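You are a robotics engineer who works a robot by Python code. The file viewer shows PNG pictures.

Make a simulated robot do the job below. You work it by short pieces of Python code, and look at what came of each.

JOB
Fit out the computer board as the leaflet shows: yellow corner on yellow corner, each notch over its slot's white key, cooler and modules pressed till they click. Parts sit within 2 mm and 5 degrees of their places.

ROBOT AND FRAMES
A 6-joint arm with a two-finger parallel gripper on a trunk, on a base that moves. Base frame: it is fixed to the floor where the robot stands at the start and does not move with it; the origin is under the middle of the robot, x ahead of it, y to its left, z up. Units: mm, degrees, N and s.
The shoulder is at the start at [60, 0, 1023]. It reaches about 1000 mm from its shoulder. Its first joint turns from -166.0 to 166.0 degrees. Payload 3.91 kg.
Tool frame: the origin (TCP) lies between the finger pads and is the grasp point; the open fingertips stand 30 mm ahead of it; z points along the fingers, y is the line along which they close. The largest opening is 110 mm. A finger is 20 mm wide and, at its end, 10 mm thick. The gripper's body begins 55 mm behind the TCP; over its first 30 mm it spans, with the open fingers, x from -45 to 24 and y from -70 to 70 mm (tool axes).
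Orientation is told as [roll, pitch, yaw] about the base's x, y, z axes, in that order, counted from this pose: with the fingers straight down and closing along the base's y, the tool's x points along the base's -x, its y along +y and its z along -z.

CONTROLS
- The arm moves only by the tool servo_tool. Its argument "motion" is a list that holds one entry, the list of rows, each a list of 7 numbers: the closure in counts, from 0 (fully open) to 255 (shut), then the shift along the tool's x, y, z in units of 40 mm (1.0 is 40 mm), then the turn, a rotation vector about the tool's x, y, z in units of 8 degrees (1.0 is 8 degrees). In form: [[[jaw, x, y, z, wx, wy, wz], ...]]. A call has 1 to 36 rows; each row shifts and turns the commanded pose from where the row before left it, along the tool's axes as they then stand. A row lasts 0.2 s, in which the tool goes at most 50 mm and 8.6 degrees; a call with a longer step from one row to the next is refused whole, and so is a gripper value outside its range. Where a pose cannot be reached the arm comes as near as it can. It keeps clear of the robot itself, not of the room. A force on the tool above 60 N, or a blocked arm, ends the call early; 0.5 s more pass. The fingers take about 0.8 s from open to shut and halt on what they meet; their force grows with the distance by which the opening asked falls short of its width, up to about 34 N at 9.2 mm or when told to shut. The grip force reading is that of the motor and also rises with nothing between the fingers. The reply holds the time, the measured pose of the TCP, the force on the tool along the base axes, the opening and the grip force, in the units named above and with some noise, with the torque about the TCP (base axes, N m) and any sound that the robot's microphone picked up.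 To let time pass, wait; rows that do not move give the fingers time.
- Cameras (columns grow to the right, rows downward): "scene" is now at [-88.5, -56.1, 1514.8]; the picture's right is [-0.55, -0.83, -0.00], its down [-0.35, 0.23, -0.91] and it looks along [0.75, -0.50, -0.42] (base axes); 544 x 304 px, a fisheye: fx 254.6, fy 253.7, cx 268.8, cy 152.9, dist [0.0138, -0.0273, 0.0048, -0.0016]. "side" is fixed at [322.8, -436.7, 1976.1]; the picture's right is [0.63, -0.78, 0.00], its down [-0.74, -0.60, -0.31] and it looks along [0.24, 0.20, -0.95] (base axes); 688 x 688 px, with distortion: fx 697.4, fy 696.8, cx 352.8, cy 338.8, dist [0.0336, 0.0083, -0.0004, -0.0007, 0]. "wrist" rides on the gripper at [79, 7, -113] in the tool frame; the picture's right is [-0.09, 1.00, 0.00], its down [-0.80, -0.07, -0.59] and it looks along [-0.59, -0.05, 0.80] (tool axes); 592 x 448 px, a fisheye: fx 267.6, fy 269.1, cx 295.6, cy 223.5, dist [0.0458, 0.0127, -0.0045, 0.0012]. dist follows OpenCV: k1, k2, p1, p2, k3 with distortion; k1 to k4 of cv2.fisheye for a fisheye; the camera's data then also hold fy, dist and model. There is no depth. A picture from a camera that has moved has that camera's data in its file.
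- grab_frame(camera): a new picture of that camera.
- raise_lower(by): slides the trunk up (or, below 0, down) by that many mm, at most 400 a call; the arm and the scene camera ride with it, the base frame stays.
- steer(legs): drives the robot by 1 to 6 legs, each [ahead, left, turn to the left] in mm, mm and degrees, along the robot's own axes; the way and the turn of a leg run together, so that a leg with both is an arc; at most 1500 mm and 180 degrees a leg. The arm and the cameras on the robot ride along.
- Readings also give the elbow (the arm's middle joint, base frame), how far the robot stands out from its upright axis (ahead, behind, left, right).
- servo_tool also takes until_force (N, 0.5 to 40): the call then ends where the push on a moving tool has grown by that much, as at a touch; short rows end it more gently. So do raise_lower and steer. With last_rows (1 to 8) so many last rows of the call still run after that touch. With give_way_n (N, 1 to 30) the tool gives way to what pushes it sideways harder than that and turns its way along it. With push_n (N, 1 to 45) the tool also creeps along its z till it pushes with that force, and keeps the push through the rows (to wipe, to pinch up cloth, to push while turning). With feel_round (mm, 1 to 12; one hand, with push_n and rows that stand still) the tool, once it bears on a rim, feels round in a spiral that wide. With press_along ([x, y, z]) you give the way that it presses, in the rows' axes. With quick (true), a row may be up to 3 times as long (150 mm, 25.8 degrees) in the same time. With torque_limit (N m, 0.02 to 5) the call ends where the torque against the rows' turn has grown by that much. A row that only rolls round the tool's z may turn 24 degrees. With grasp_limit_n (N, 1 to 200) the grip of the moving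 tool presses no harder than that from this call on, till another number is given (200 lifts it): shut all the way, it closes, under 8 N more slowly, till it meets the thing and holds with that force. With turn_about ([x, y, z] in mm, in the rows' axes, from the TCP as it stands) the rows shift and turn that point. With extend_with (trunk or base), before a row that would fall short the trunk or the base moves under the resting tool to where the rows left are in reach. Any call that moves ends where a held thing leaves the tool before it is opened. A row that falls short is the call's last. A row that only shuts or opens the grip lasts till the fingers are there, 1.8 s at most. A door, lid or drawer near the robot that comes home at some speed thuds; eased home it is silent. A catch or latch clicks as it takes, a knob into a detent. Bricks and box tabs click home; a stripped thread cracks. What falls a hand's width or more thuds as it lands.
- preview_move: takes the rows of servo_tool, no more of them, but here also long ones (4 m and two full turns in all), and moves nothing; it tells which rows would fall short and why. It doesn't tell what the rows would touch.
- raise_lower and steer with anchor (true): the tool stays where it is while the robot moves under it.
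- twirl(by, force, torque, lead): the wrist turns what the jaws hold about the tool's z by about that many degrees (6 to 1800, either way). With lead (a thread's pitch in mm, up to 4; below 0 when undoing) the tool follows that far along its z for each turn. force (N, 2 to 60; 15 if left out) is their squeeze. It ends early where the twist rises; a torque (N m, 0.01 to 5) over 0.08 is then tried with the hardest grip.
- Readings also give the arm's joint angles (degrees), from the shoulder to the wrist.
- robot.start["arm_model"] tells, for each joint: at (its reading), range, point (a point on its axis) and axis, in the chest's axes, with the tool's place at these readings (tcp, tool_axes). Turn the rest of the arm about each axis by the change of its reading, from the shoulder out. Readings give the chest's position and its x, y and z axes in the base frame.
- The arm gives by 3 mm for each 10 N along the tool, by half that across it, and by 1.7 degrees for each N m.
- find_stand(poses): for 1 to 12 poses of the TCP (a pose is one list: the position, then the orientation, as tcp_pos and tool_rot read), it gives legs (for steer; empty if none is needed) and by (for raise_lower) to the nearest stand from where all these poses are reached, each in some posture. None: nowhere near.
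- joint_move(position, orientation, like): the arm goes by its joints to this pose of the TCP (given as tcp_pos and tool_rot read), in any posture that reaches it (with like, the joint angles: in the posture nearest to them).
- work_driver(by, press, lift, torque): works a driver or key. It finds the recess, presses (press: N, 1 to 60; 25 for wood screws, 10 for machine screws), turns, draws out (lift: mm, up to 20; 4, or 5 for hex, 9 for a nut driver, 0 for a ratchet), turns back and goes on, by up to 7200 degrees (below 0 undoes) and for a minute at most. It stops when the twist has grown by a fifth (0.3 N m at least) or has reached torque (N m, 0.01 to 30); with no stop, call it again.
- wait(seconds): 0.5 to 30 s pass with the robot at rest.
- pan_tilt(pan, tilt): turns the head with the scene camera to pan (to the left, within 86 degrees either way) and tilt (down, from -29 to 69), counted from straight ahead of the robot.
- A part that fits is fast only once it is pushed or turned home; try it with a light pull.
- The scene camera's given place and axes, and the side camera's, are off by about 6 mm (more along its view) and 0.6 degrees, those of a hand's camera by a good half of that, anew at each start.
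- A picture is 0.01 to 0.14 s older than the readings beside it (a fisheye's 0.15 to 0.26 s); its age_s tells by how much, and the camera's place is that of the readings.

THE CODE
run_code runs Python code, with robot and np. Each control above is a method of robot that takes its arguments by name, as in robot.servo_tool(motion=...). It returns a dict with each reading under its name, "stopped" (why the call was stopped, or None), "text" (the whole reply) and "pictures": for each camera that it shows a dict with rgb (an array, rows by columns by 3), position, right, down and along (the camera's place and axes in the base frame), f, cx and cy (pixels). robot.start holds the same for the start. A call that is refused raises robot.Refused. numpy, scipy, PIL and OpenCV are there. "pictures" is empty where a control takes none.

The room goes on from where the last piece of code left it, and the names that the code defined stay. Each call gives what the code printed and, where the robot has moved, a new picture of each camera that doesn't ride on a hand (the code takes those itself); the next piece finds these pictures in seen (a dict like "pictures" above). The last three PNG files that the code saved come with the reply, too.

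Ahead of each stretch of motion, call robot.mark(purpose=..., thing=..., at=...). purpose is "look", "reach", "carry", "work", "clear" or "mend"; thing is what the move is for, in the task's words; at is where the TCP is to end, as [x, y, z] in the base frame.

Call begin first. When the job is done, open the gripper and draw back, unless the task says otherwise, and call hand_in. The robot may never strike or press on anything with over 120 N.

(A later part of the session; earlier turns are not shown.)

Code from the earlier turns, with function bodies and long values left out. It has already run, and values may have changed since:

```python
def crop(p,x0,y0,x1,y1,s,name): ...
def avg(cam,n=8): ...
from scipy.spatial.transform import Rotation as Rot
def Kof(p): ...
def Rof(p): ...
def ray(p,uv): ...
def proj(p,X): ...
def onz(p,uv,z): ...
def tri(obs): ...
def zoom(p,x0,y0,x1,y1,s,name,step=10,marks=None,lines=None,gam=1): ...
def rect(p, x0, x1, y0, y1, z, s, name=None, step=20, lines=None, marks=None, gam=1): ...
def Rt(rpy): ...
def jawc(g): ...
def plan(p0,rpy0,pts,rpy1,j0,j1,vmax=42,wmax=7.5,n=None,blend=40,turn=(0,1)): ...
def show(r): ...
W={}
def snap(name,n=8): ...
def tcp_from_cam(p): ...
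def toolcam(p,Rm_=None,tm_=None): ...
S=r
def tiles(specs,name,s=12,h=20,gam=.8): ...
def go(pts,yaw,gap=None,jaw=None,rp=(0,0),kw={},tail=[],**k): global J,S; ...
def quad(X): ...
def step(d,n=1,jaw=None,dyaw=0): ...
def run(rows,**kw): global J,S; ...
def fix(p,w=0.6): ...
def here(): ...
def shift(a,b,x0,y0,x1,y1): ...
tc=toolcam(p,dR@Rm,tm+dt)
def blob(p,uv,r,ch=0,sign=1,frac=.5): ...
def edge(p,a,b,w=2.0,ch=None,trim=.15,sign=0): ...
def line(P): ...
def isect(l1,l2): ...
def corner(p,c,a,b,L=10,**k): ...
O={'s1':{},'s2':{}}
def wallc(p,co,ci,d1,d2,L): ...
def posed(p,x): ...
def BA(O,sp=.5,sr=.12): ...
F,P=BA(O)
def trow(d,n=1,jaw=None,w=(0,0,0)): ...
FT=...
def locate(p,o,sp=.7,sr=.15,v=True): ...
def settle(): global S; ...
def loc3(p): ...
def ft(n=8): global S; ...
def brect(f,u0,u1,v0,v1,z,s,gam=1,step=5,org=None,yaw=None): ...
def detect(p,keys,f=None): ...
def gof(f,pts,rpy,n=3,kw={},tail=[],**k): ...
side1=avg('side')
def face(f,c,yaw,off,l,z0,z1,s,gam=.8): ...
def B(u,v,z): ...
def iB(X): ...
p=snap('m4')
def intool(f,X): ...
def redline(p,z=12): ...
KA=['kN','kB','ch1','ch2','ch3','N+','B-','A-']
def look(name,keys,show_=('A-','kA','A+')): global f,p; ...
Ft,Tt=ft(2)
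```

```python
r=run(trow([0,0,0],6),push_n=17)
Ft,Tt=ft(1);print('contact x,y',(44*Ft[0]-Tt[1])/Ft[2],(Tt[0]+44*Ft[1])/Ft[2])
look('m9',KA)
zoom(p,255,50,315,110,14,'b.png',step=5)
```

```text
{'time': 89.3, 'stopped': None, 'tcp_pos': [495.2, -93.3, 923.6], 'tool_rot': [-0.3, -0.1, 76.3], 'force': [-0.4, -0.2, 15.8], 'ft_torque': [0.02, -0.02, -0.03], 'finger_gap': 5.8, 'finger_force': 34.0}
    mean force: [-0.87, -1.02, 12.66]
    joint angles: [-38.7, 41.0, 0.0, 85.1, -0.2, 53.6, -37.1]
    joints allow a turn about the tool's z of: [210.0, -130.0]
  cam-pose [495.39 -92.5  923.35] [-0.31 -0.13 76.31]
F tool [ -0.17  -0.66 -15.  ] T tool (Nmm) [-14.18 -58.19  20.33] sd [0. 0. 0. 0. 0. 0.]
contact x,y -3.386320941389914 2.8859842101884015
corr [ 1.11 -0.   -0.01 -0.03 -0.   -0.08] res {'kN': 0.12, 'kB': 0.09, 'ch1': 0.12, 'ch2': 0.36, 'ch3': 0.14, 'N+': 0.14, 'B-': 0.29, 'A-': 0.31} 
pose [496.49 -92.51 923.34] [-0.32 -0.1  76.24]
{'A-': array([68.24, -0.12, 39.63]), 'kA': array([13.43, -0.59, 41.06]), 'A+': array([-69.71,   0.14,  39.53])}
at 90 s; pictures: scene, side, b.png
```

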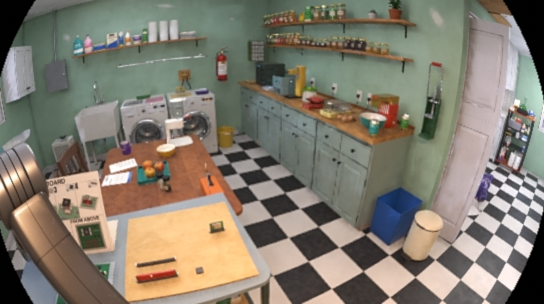

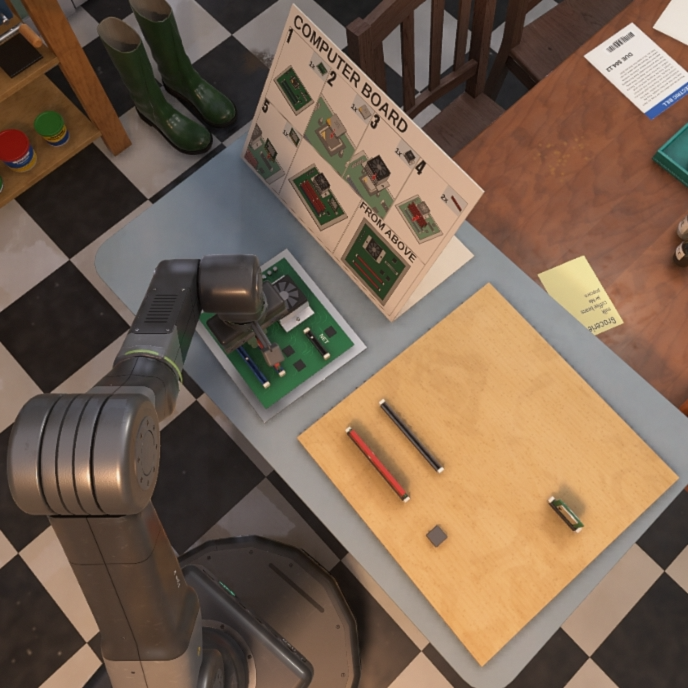

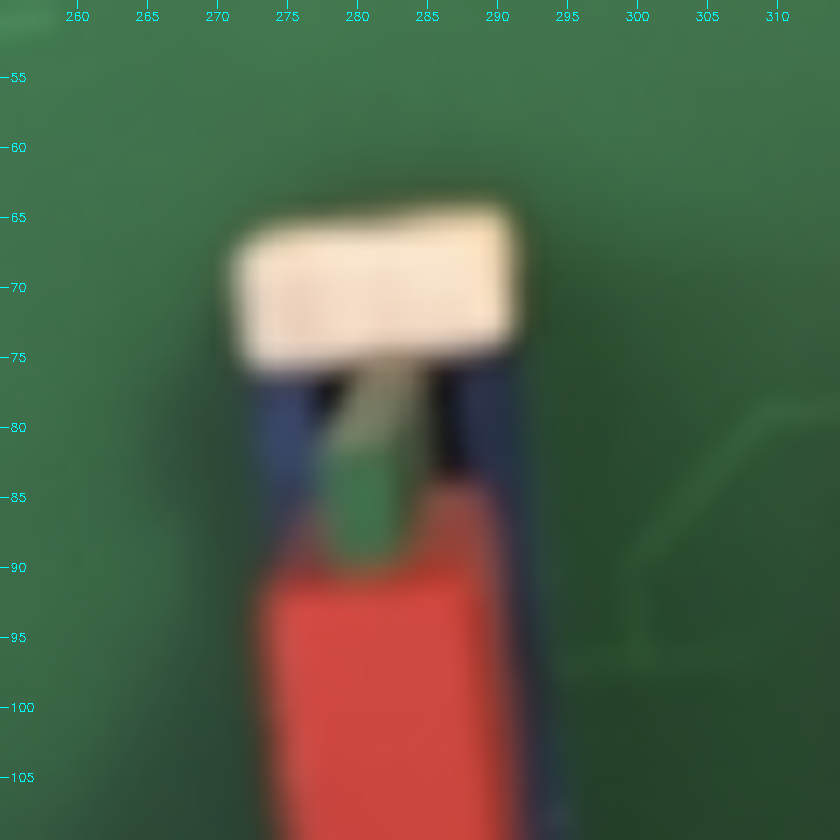

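```python
print(shift(W['m8'],p,274,84,288,100))
r=run(trow([0,0,0],6),push_n=27)
Ft,Tt=ft(1);print('contact x,y',(44*Ft[0]-Tt[1])/Ft[2],(Tt[0]+44*Ft[1])/Ft[2],[l for l in S['text'].split('\n') if 'heard' in l])
look('m10',KA);print(shift(W['m8'],p,274,84,288,100))
zoom(p,255,50,315,110,14,'b.png',step=5)
```

```text
(array([0.23, 0.57]), 0.9710808193565503)
{'time': 91.2, 'stopped': None, 'tcp_pos': [496.8, -92.3, 918.0], 'tool_rot': [-0.1, 0.1, 76.4], 'force': [-0.5, -1.6, 27.6], 'ft_torque': [-0.18, 0.12, 0.02], 'finger_gap': 5.8, 'finger_force': 34.2}
    mean force: [-1.33, -0.37, 21.64]
    joint angles: [-38.7, 41.6, 0.0, 84.8, -0.1, 53.6, -37.3]
    joints allow a turn about the tool's z of: [210.0, -130.0]
    heard: snap
  cam-pose [496.45 -92.06 918.39] [-0.08  0.07 76.44]
F tool [  0.91   1.39 -27.5 ] T tool (Nmm) [-91.4  217.59  -0.54] sd [0. 0. 0. 0. 0. 0.]
contact x,y 6.455890823883218 1.1001921336020037 []
corr [ 0.12 -0.21  0.9  -0.08  0.01 -0.08] res {'kN': 0.04, 'kB': 0.06, 'ch1': 0.12, 'ch2': 0.36, 'ch3': 0.19, 'N+': 0.08, 'B-': 0.24, 'A-': 0.22} 
pose [496.56 -92.26 919.29] [-0.08  0.15 76.36]
{'A-': array([68.34, -0.13, 35.87]), 'kA': array([13.52, -0.73, 37.06]), 'A+': array([-69.61,  -0.18,  35.18])}
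(array([0.25, 0.7 ]), 0.9641875836549837)
at 92 s; pictures: scene, side, b.png
```

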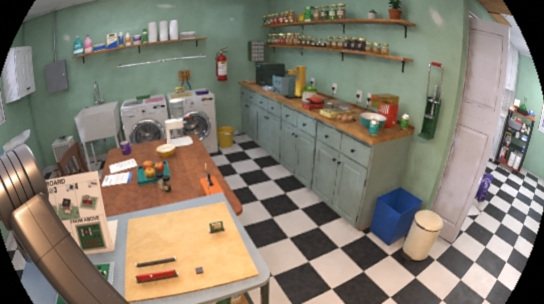

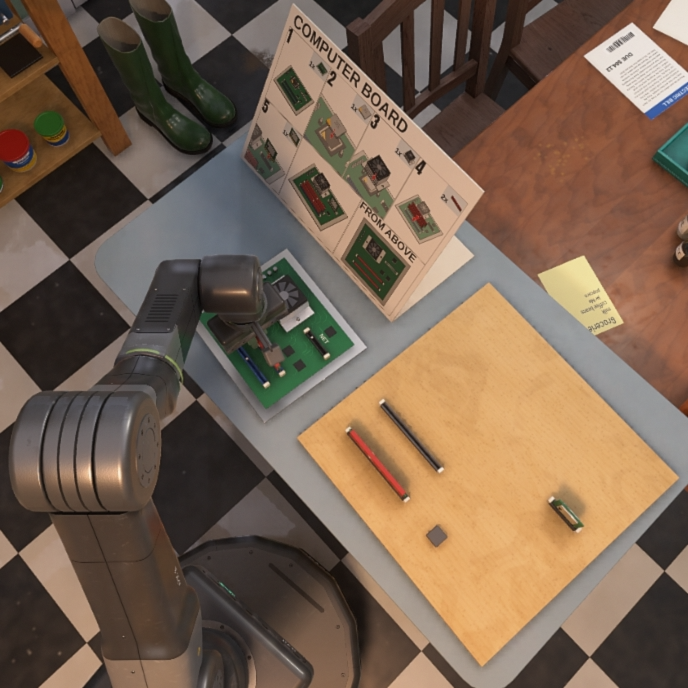

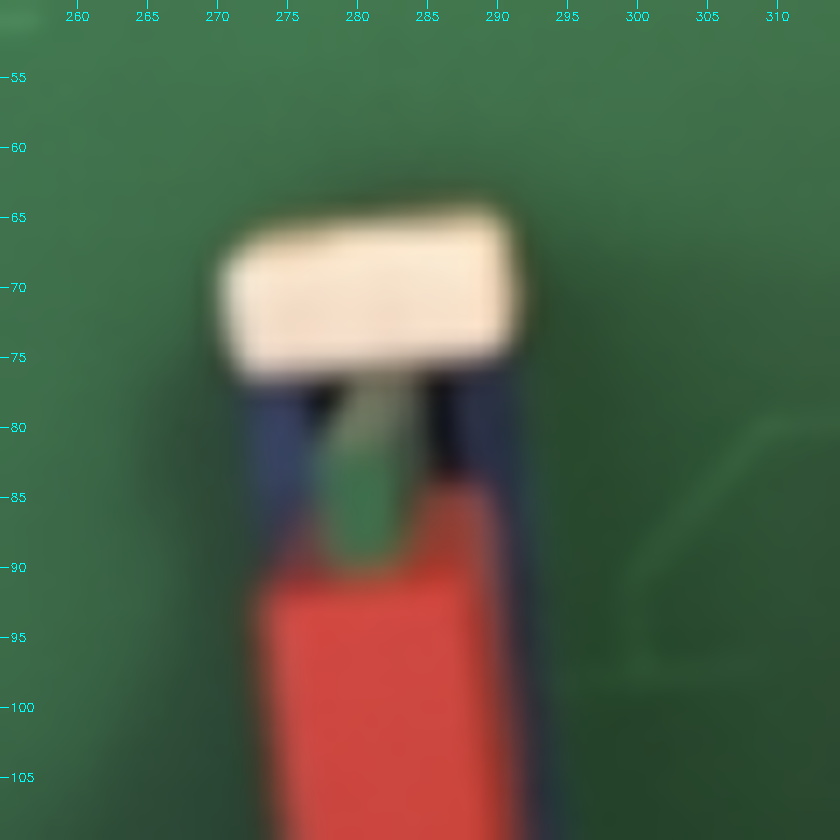

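```python
def meanF(r):
    for l in r['text'].split('\n'):
        if l.startswith('mean force'): return np.array(eval(l.split(':')[1]))
    return np.array(r['force'])
def pull(F0):
    d=(F0+4)/3.0
    r=run(trow([0,0,-d],3)+trow([0,0,0],3));Fz=meanF(r)[2]
    if Fz>-2.8:
        r=run(trow([0,0,-(Fz+4)/2.6],1)+trow([0,0,0],3))
pull(27.5)
look('m11',KA)
```

```text
{'time': 93.0, 'stopped': None, 'tcp_pos': [497.0, -92.4, 918.1], 'tool_rot': [0.2, 0.1, 76.4], 'force': [0.0, 3.1, 1.8], 'ft_torque': [0.0, -0.01, 0.02], 'finger_gap': 5.8, 'finger_force': 34.0}
    mean force: [0.91, 2.24, 1.55]
    joint angles: [-38.6, 41.3, 0.0, 85.0, 0.1, 53.7, -37.5]
    joints allow a turn about the tool's z of: [210.0, -130.0]
  cam-pose [496.57 -92.7  918.77] [ 0.2   0.09 76.38]
{'time': 93.9, 'stopped': None, 'tcp_pos': [497.0, -92.4, 918.1], 'tool_rot': [0.2, 0.0, 76.3], 'force': [1.6, 4.0, -3.1], 'ft_torque': [-0.05, -0.01, 0.02], 'finger_gap': 5.8, 'finger_force': 33.3}
    mean force: [1.87, 3.41, -2.82]
    joint angles: [-38.6, 41.3, 0.0, 85.1, 0.1, 53.7, -37.5]
    joints allow a turn about the tool's z of: [210.0, -130.0]
  cam-pose [496.59 -92.72 918.78] [ 0.21  0.02 76.32]
corr [ 0.12  0.33  0.61 -0.07 -0.01  0.01] res {'kN': 0.15, 'kB': 0.03, 'ch1': 0.16, 'ch2': 0.38, 'ch3': 0.16, 'N+': 0.15, 'B-': 0.2, 'A-': 0.22} 
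pose [496.71 -92.39 919.38] [ 0.19  0.09 76.33]
{'A-': array([68.28, -0.15, 35.89]), 'kA': array([13.46, -0.73, 37.14]), 'A+': array([-69.67,  -0.12,  35.35])}
at 94 s; pictures: scene, side
```

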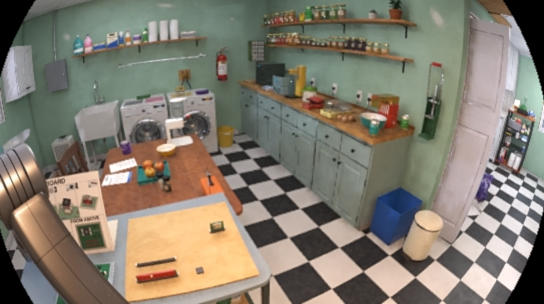

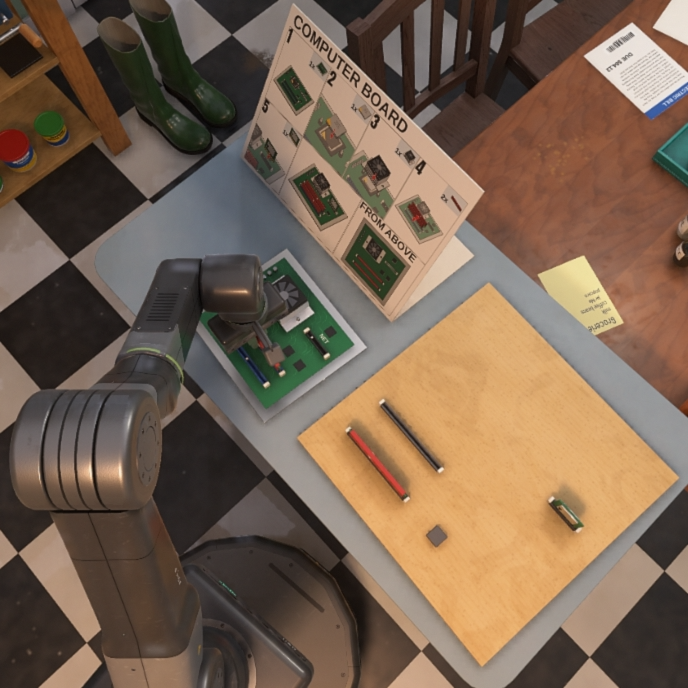

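```python
robot.mark(purpose='clear',thing='first memory module',at=[497,-92,965])
r=run(trow([0,0,0],1,jaw=jawc(22)))
robot.mark(purpose='reach',thing='second memory module',at=[464,-369.8,914.5])
sd=avg('side',4);print(shift(side1,sd,340,420,385,480))
t,rp=here()
r=go([[t[0],t[1],968],[464,-369.8,968],[464,-369.8,940]],78.7,blend=25)
settle()
p=snap('n1');f=fix(p)
zoom(p,150,30,390,275,4,'a.png',step=10,lines=[proj(f,[f['t']*[1,1,0]+[0,0,902]+f['R'][:,0]*s for s in np.linspace(-61.9,61.9,9)])])
```

```text
{'time': 95.1, 'stopped': None, 'tcp_pos': [495.9, -93.3, 919.4], 'tool_rot': [0.3, 0.0, 76.3], 'force': [-0.6, -0.6, 0.8], 'ft_torque': [-0.02, -0.02, 0.03], 'finger_gap': 21.6, 'finger_force': 0.1}
    mean force: [-0.3, 0.2, 0.04]
    joint angles: [-38.6, 41.4, 0.0, 84.8, 0.2, 54.0, -37.6]
    joints allow a turn about the tool's z of: [210.0, -130.0]
  cam-pose [496.53 -92.77 919.06] [ 0.3   0.04 76.36]
(array([-0.33,  0.05]), 0.9760452269807637)
{'time': 98.2, 'stopped': None, 'tcp_pos': [465.1, -371.9, 942.0], 'tool_rot': [-0.2, -0.2, 78.9], 'force': [-0.4, -0.1, 0.0], 'ft_torque': [0.0, 0.04, 0.02], 'finger_gap': 21.6, 'finger_force': 0.0}
    joint angles: [-7.5, 28.5, 0.0, 103.2, 0.2, 47.8, -71.2]
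    joints allow a turn about the tool's z of: [240.0, -100.0]
  cam-pose [ 465.12 -371.6   942.19] [-0.24 -0.28 78.92]
at 99 s; pictures: scene, side, a.png
```

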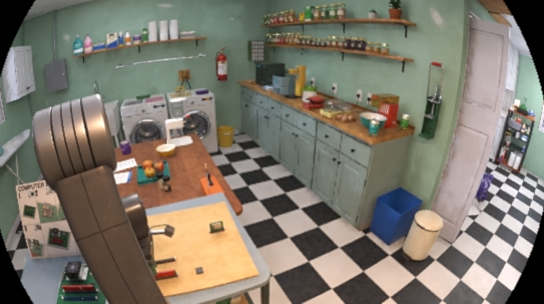

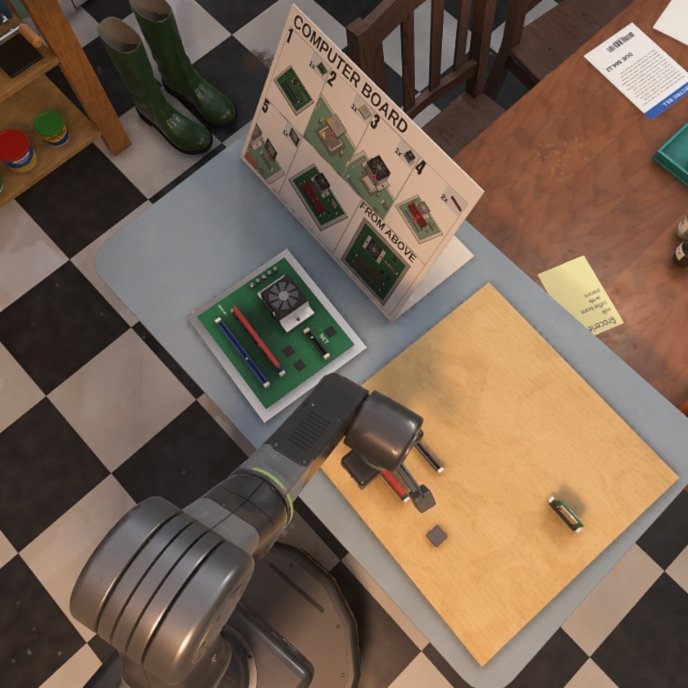

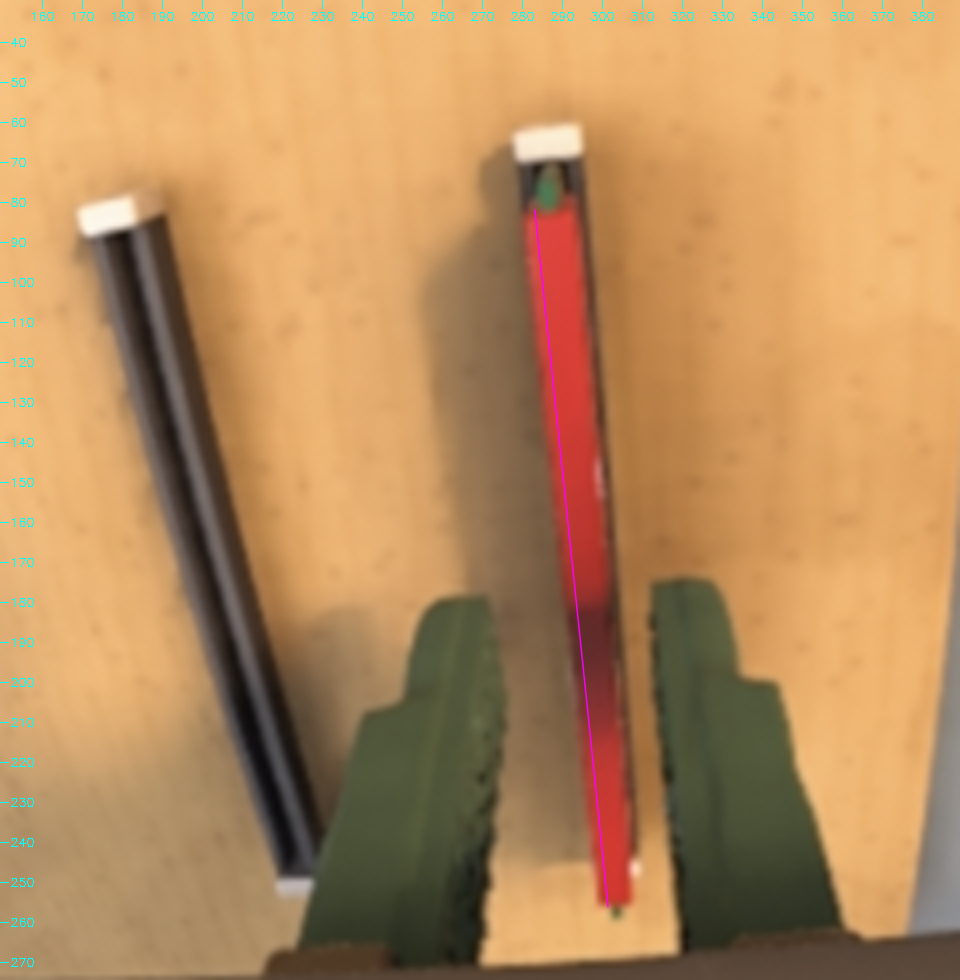

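```python
X=onz(f,[(286.7,82.5),(303.2,255.8)],901.5);d=X[1]-X[0];c=X.mean(0);yw=np.degrees(np.arctan2(d[1],d[0]));print(c,np.linalg.norm(d),yw)
r=gof(f,[[c[0],c[1],914.3]],[0,0,yw],n=3)
settle()
p=snap('n2');f=fix(p)
b=onz(tc,blob(p,(281,69.3),15,2),f['t'][2]-881)[0];print(b,redline(p))
zoom(p,220,30,380,275,4,'a.png',step=10)
if abs(b[1])<1.5 and abs(b[0]-70)<3:
    r=run([[255,0,0,0,0,0,0]]*3)
    p=snap('n3');f=fix(p);print(onz(tc,blob(p,(281,69.3),15,2),f['t'][2]-881)[0],redline(p))
    zoom(p,255,55,315,115,14,'b.png',step=5)
```

```text
[ 463.43 -369.92  901.5 ] 123.63265330914786 78.70469630060359
{'time': 99.5, 'stopped': None, 'tcp_pos': [463.7, -369.5, 913.8], 'tool_rot': [0.0, 0.4, 78.3], 'force': [0.7, 0.6, -0.1], 'ft_torque': [-0.03, 0.01, 0.02], 'finger_gap': 21.6, 'finger_force': 0.1}
    joint angles: [-7.9, 31.8, 0.0, 104.5, -0.4, 43.6, -69.9]
    joints allow a turn about the tool's z of: [240.0, -100.0]
  cam-pose [ 463.37 -369.11  914.64] [-0.05  0.3  78.38]
[69.61  0.11 33.89] [[54.16 -2.77 12.  ]
 [42.37 -2.67 12.  ]
 [29.78 -2.62 12.  ]]
{'time': 101.2, 'stopped': None, 'tcp_pos': [465.3, -369.8, 914.4], 'tool_rot': [0.1, 0.3, 78.6], 'force': [-2.0, 0.3, 0.3], 'ft_torque': [0.05, 0.06, 0.11], 'finger_gap': 5.8, 'finger_force': 34.1}
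    mean force: [-1.09, 0.09, 0.11]
    joint angles: [-7.9, 31.8, 0.0, 104.4, -0.3, 43.8, -70.2]
    joints allow a turn about the tool's z of: [240.0, -100.0]
  cam-pose [ 464.72 -369.85  914.49] [ 0.09  0.26 78.66]
[69.54  0.05 33.49] [[54.16 -3.23 12.  ]
 [42.36 -3.21 12.  ]
 [29.77 -3.16 12.  ]]
at 101 s; pictures: scene, side, a.png, b.png
```

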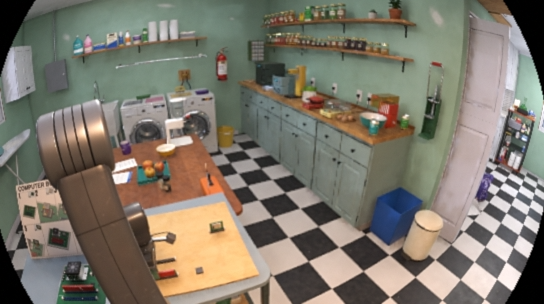

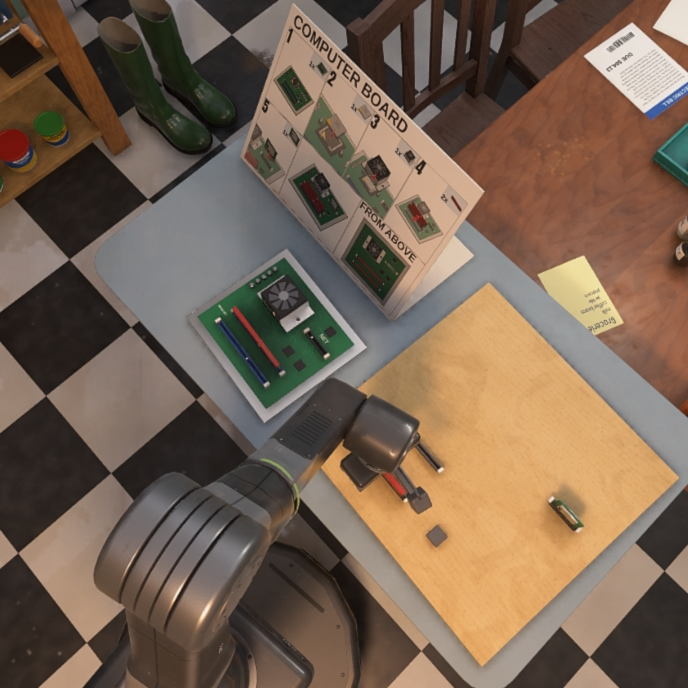

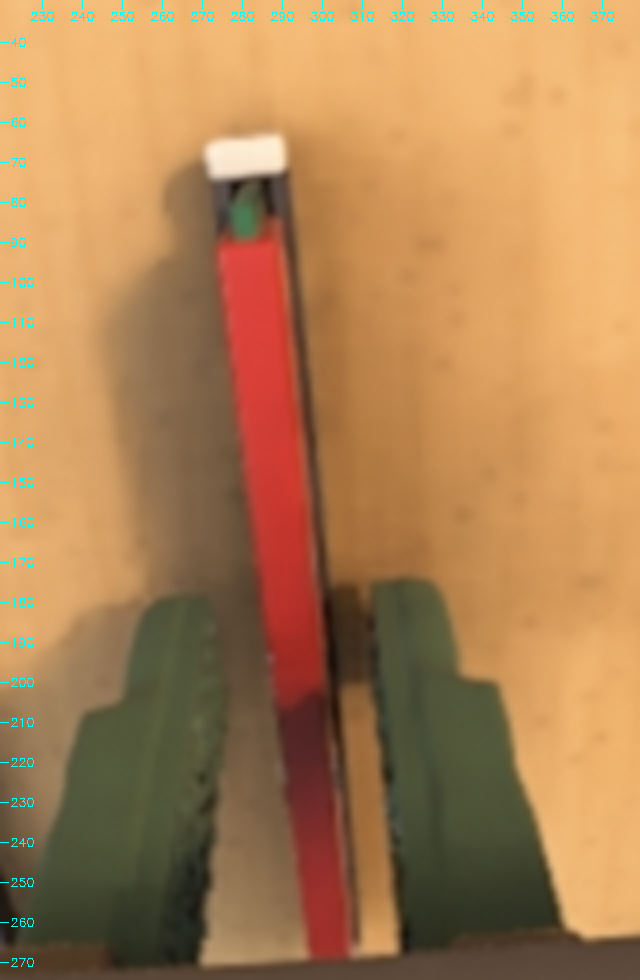

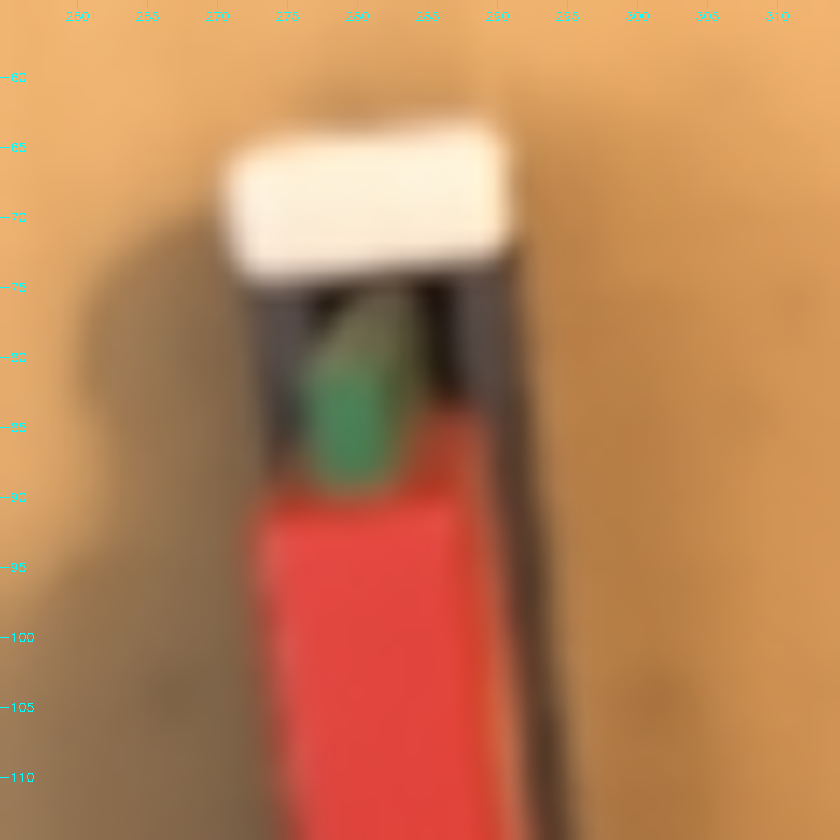

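```python
def rows_from(poses,jaws):
    rows=[]
    for (p0,r0),(p1,r1),j in zip(poses[:-1],poses[1:],jaws):
        Ra,Rb=Rt(r0),Rt(r1)
        rows.append([float(j)]+list(map(float,Ra.T@(np.array(p1)-p0)/40))+list(map(float,Rot.from_matrix(Ra.T@Rb).as_rotvec(degrees=True)/8)))
    return rows
def trap(k,k0,k1,ramp):
    ks=np.linspace(k0,k1,400);v=np.minimum(1,np.minimum(ks-k0,k1-ks)/ramp);c=np.cumsum(v);return float(np.interp(k,ks,c/c[-1]))
SB=(P['B+']+P['B-'])/2;t,rp=here();n=32;poses=[]
for k in range(n+1):
    s=trap(k,3,n-3,8);w=trap(k,3,n-2,4)
    z=t[2]+(972-t[2])*trap(k,0,7,3)-(972-942)*trap(k,n-6,n,3)
    poses.append((np.r_[t[:2]+(SB[:2]-t[:2])*s,z],rp+(np.array([-0.1,0,-103.7])-rp)*w))
rows=rows_from(poses,[255]*n);print(np.abs(np.array(rows)[:,4:]).max()*8,poses[4],robot.preview_move(motion=[rows])['text'])
robot.mark(purpose='carry',thing='second memory module',at=[float(SB[0]),float(SB[1]),920])
r=run(rows)
settle()
p=snap('n4');f=fix(p)
zoom(p,200,0,500,275,4,'a.png',step=20,marks=proj(f,list(P.values())))
zoom(p,255,50,315,110,14,'b.png',step=5)
```

```text
7.928756139135517 (array([ 464.73, -368.8 ,  950.56]), array([ 0.09,  0.26, 77.6 ])) every row is in reach
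{'time': 107.9, 'stopped': None, 'tcp_pos': [465.9, -84.3, 940.0], 'tool_rot': [-0.1, 0.1, -103.9], 'force': [-0.3, -0.5, -0.8], 'ft_torque': [0.0, 0.01, -0.03], 'finger_gap': 5.8, 'finger_force': 33.7}
    joint angles: [-41.6, 37.2, 0.0, 88.1, 0.2, 54.7, 145.7]
    joints allow a turn about the tool's z of: [20.0, -310.0]
  cam-pose [465.11 -84.18 940.71] [  -0.11    0.07 -103.89]
at 108 s; pictures: scene, side, a.png, b.png
```

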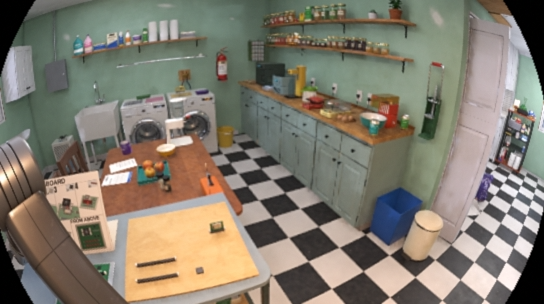

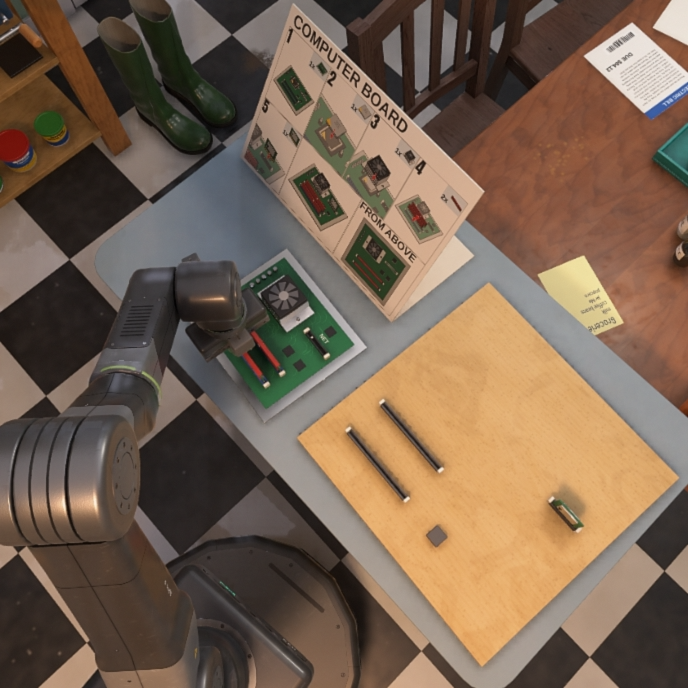

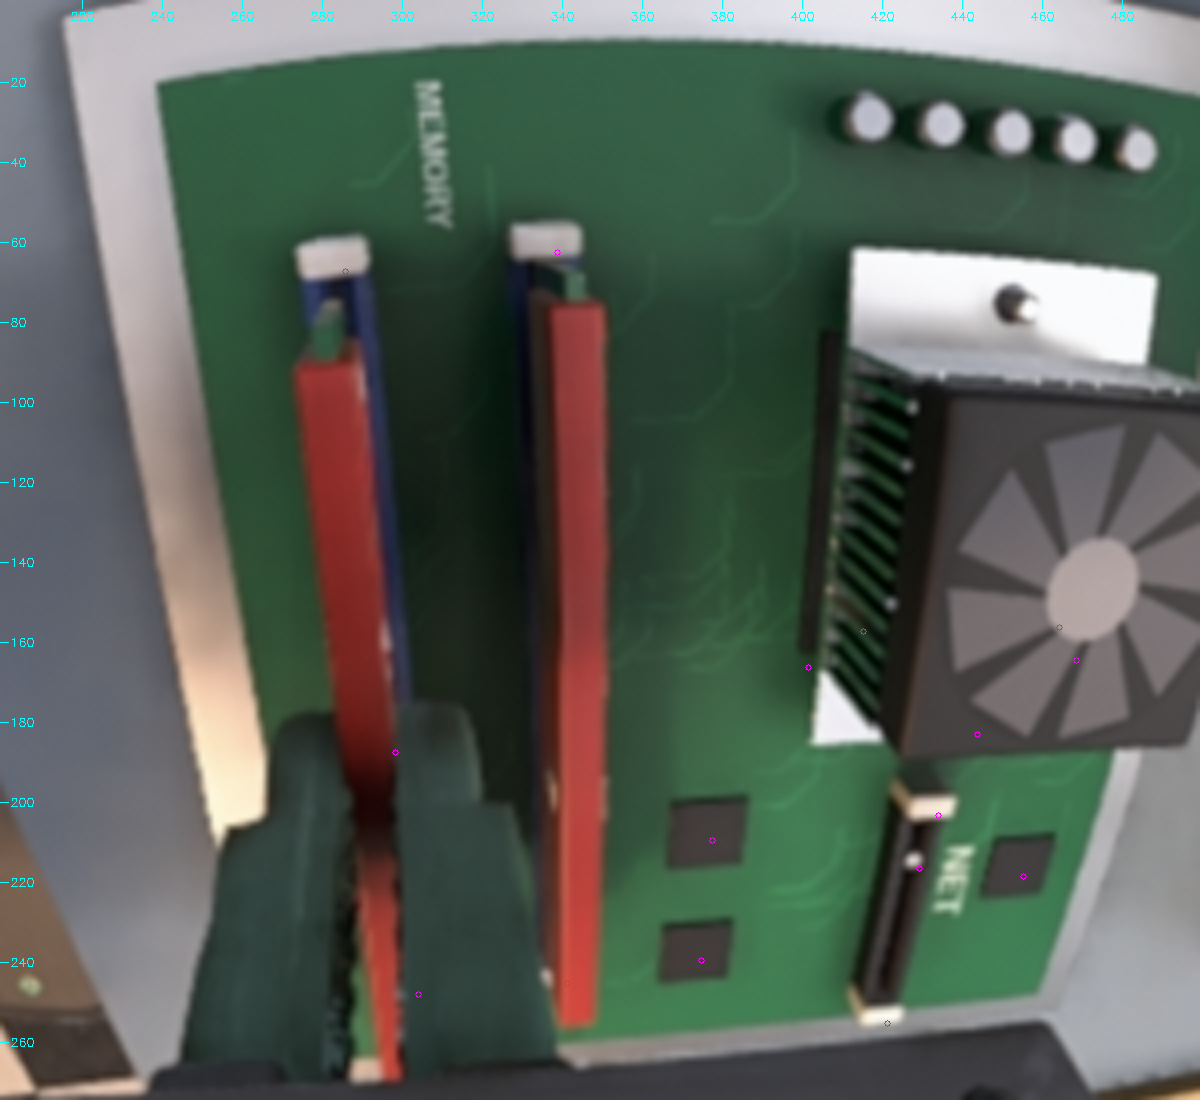

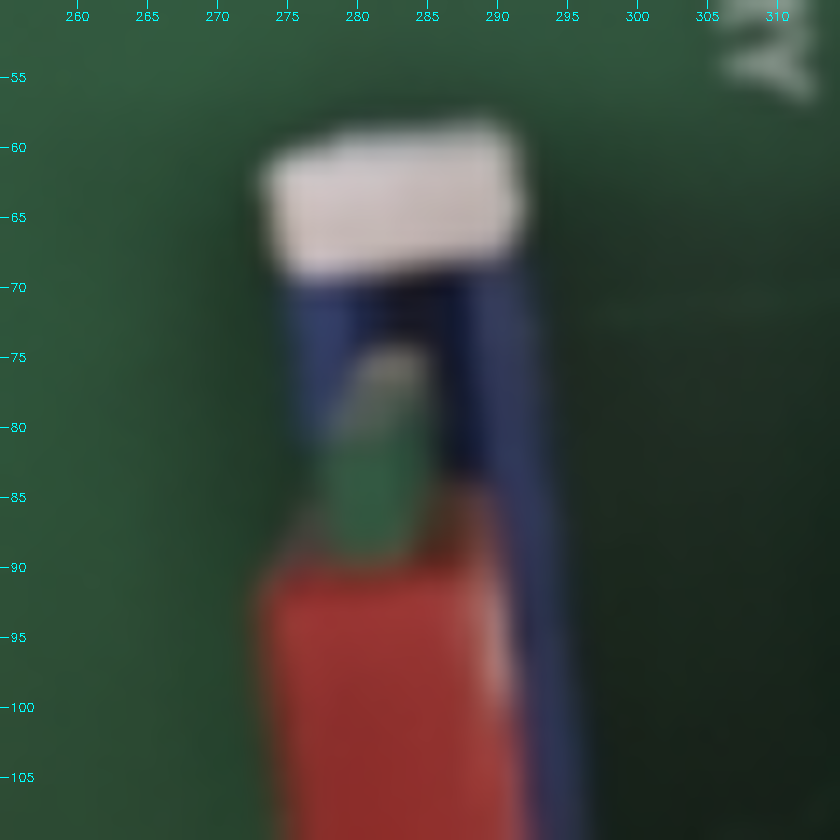

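```python
FT['A+']=FT['B+']=FT['A-']
KB=['A+','B+','ch1','ch2','ch3','kN']
def look(name,keys,show_=('B+','kB','B-'),x0=np.zeros(6)):
    global p,f
    p=snap(name);o=detect(p,keys,posed(p,x0));f=locate(p,o,sp=2,sr=.3,v=False);o=detect(p,keys,f);f=locate(p,o,sp=2,sr=.3);O[name]=o
    print({k:intool(f,P[k]) for k in show_})
look('n4',KB)
zt=f['t'][2]-907
L=[onz(tc,edge(p,a,b,w=2.5,ch=(1,-1,0)),zt).mean(0) for a,b in (((350.7,80),(351.2,110)),((351.3,130),(351.3,160)),((349.8,225),(348.5,252)))]
print(np.array(L),redline(p),onz(tc,O['n4']['B+'],f['t'][2]-883.8))
```

```text
corr [ 0.89 -1.83 -0.59 -0.54 -0.2   0.01] res {'A+': 0.19, 'B+': 0.32, 'ch1': 0.32, 'ch2': 0.26, 'ch3': 0.33, 'kN': 0.2} 
pose [465.98 -86.   940.21] [   0.22   -0.4  -103.87]
{'B+': array([70.59,  0.2 , 55.53]), 'kB': array([-11.78,   0.33,  59.53]), 'B-': array([-67.01,   0.5 ,  57.23])}
[[ 53.61  34.7   33.21]
 [ 25.64  34.82  33.21]
 [-41.8   34.8   33.21]] [[54.16 -3.14 12.  ]
 [42.36 -3.13 12.  ]
 [29.77 -3.13 12.  ]] [[70.7   0.05 56.41]]
at 108 s; pictures: none, as the robot has not moved
```

```python
f0=fix(p);Bp=onz(f0,O['n4']['B+'],883.8)[0]
rpy=[-0.05,0.25,f0['rpy'][2]+0.1]
T=Bp-Rt(rpy)@np.array([68.55,-0.1,46.5]);print(T)
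r=gof(f0,[T],rpy)
settle()
look('n5',KB)
print(onz(tc,O['n5']['B+'],f['t'][2]-883.8))
zoom(p,255,50,315,110,14,'b.png',step=5)
```

```text
[465.73 -82.28 930.  ]
{'time': 109.4, 'stopped': None, 'tcp_pos': [465.9, -82.4, 929.7], 'tool_rot': [-0.1, 0.1, -103.9], 'force': [0.0, -0.3, -0.5], 'ft_torque': [0.0, 0.03, -0.01], 'finger_gap': 5.8, 'finger_force': 33.6}
    joint angles: [-41.7, 38.4, 0.0, 88.3, 0.2, 53.2, 145.9]
    joints allow a turn about the tool's z of: [20.0, -310.0]
  cam-pose [466.17 -83.16 929.8 ] [  -0.07    0.08 -103.91]
corr [ 0.22 -0.4  -0.55 -0.32 -0.24  0.12] res {'A+': 0.19, 'B+': 0.32, 'ch1': 0.24, 'ch2': 0.46, 'ch3': 0.22, 'kN': 0.21} 
pose [466.5  -83.55 929.25] [   0.24   -0.17 -103.79]
{'B+': array([67.83,  0.4 , 44.85]), 'kB': array([-14.55,   0.42,  48.52]), 'B-': array([-69.78,   0.51,  46.  ])}
[[67.96  0.31 45.45]]
at 110 s; pictures: scene, side, b.png
```

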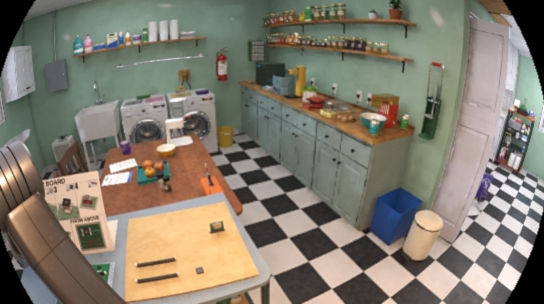

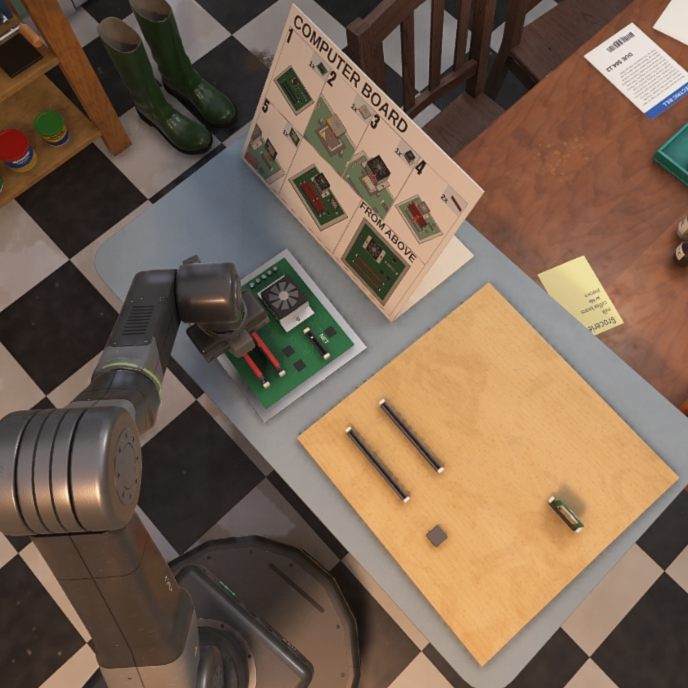

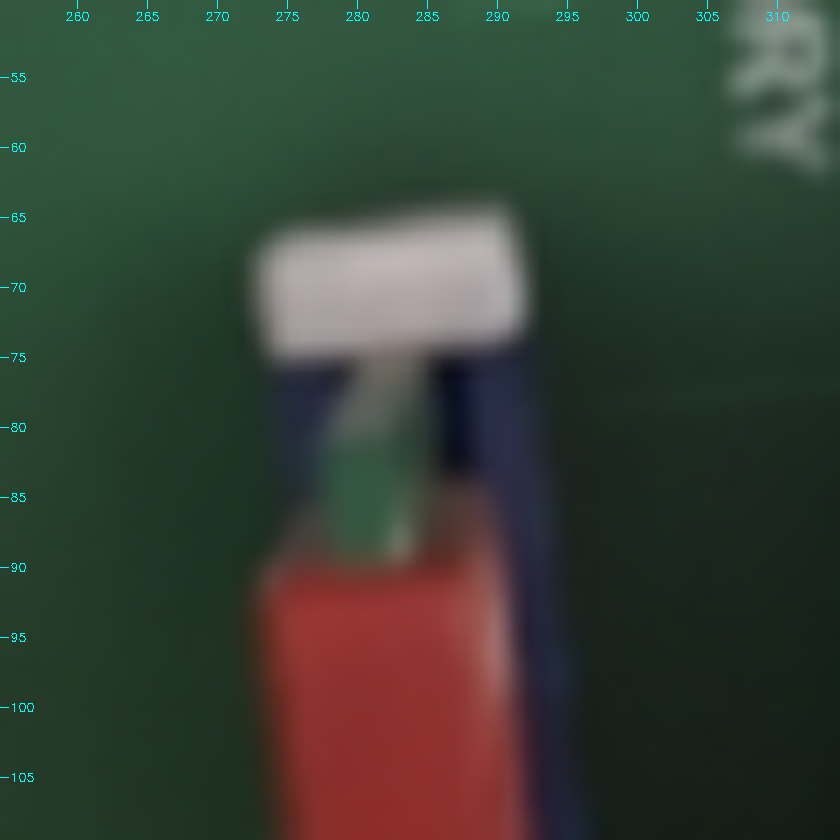

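```python
r=run(trow([-0.6,0.35,0],1,w=(0,.12,0))+trow([0,0,6],6)+trow([0,0,0],2),until_force=9)
Ft,Tt=ft(1)
look('n6',KB)
print(onz(tc,O['n6']['B+'],f['t'][2]-883.8))
zoom(p,255,50,315,110,14,'b.png',step=5)
```

```text
{'time': 111.8, 'stopped': None, 'tcp_pos': [466.2, -81.7, 926.3], 'tool_rot': [-0.1, 0.1, -103.9], 'force': [-0.4, 0.1, 3.9], 'ft_torque': [-0.03, 0.01, 0.02], 'finger_gap': 5.8, 'finger_force': 34.7}
    mean force: [-0.83, -0.6, 4.34]
    joint angles: [-41.6, 38.8, 0.0, 88.4, 0.2, 52.8, 145.8]
    joints allow a turn about the tool's z of: [20.0, -310.0]
  cam-pose [466.5  -82.55 926.62] [  -0.11    0.1  -103.86]
F tool [ 0.3 -0.9 -3.6] T tool (Nmm) [38.85 -9.63 -9.92] sd [0. 0. 0. 0. 0. 0.]
corr [ 0.47 -1.56 -0.17 -0.21 -0.22 -0.01] res {'A+': 0.24, 'B+': 0.4, 'ch1': 0.28, 'ch2': 0.44, 'ch3': 0.17, 'kN': 0.13} 
pose [467.01 -84.1  926.45] [   0.15   -0.06 -103.86]
{'B+': array([68.15, -0.23, 42.19]), 'kB': array([-14.24,  -0.1 ,  45.69]), 'B-': array([-69.46,   0.05,  43.06])}
[[68.34 -0.27 42.65]]
at 112 s; pictures: scene, side, b.png
```

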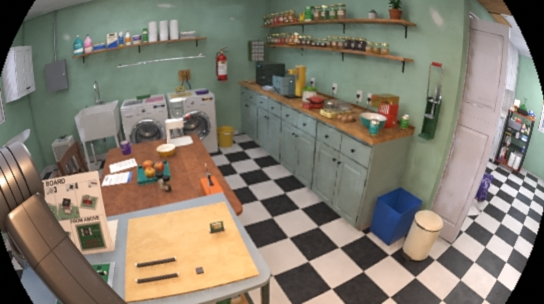

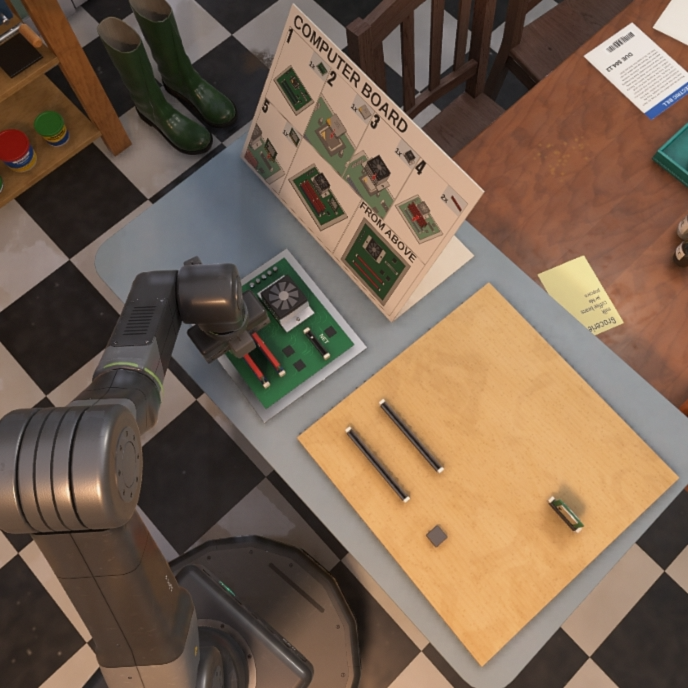

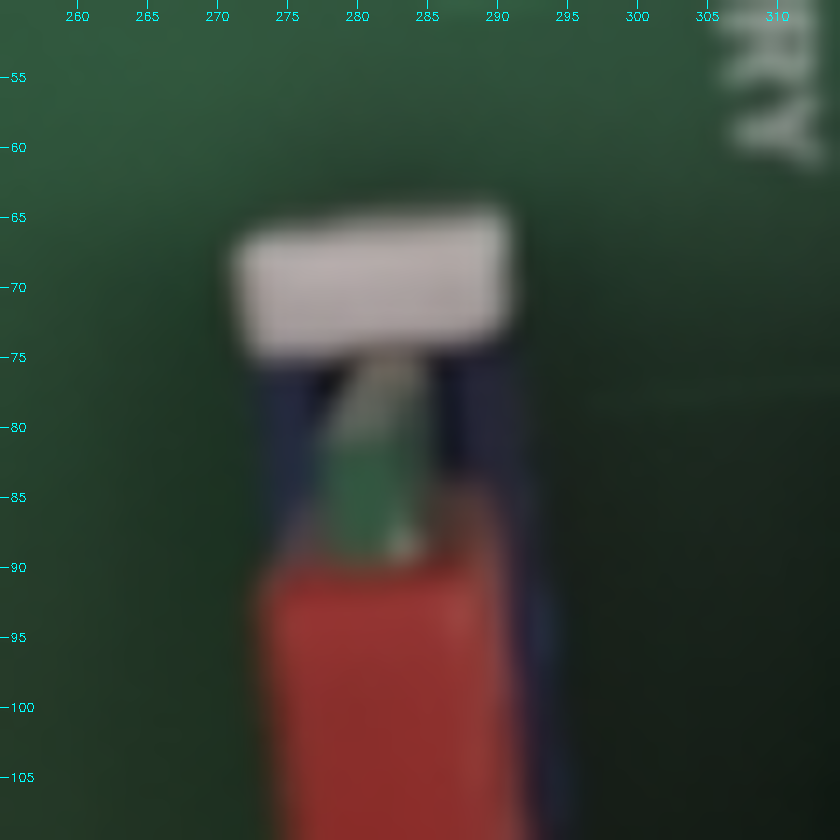

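```python
robot.mark(purpose='work',thing='second memory module',at=[466.3,-82.3,919.5])
r=run(trow([0,0,0],9),push_n=25)
Ft,Tt=ft(1);print([l for l in S['text'].split('\n') if 'heard' in l])
look('n7',KB)
zoom(p,200,0,500,275,4,'a.png',step=20)
```

```text
{'time': 114.3, 'stopped': None, 'tcp_pos': [466.7, -83.9, 919.8], 'tool_rot': [0.2, 0.3, -103.8], 'force': [-1.6, -0.8, 24.3], 'ft_torque': [-0.04, 0.08, 0.02], 'finger_gap': 5.8, 'finger_force': 34.2}
    mean force: [-1.13, -0.92, 18.44]
    joint angles: [-41.7, 39.5, 0.0, 88.7, 0.1, 51.4, 145.7]
    joints allow a turn about the tool's z of: [20.0, -310.0]
    heard: snap
  cam-pose [466.37 -83.67 919.49] [   0.2     0.28 -103.74]
F tool [ -0.46  -0.6  -23.3 ] T tool (Nmm) [ 27.01 -16.69 -49.92] sd [0. 0. 0. 0. 0. 0.]
[]
corr [ 0.08 -0.75 -1.59 -0.21 -0.99  0.1 ] res {'A+': 0.48, 'B+': 0.46, 'ch1': 0.2, 'ch2': 0.24, 'ch3': 10.7, 'kN': 0.22} 
pose [466.46 -84.41 917.9 ] [   1.22    0.31 -103.63]
{'B+': array([68.36, -0.1 , 34.08]), 'kB': array([-14.05,  -0.37,  37.05]), 'B-': array([-69.26,  -0.38,  34.06])}
at 115 s; pictures: scene, side, a.png
```

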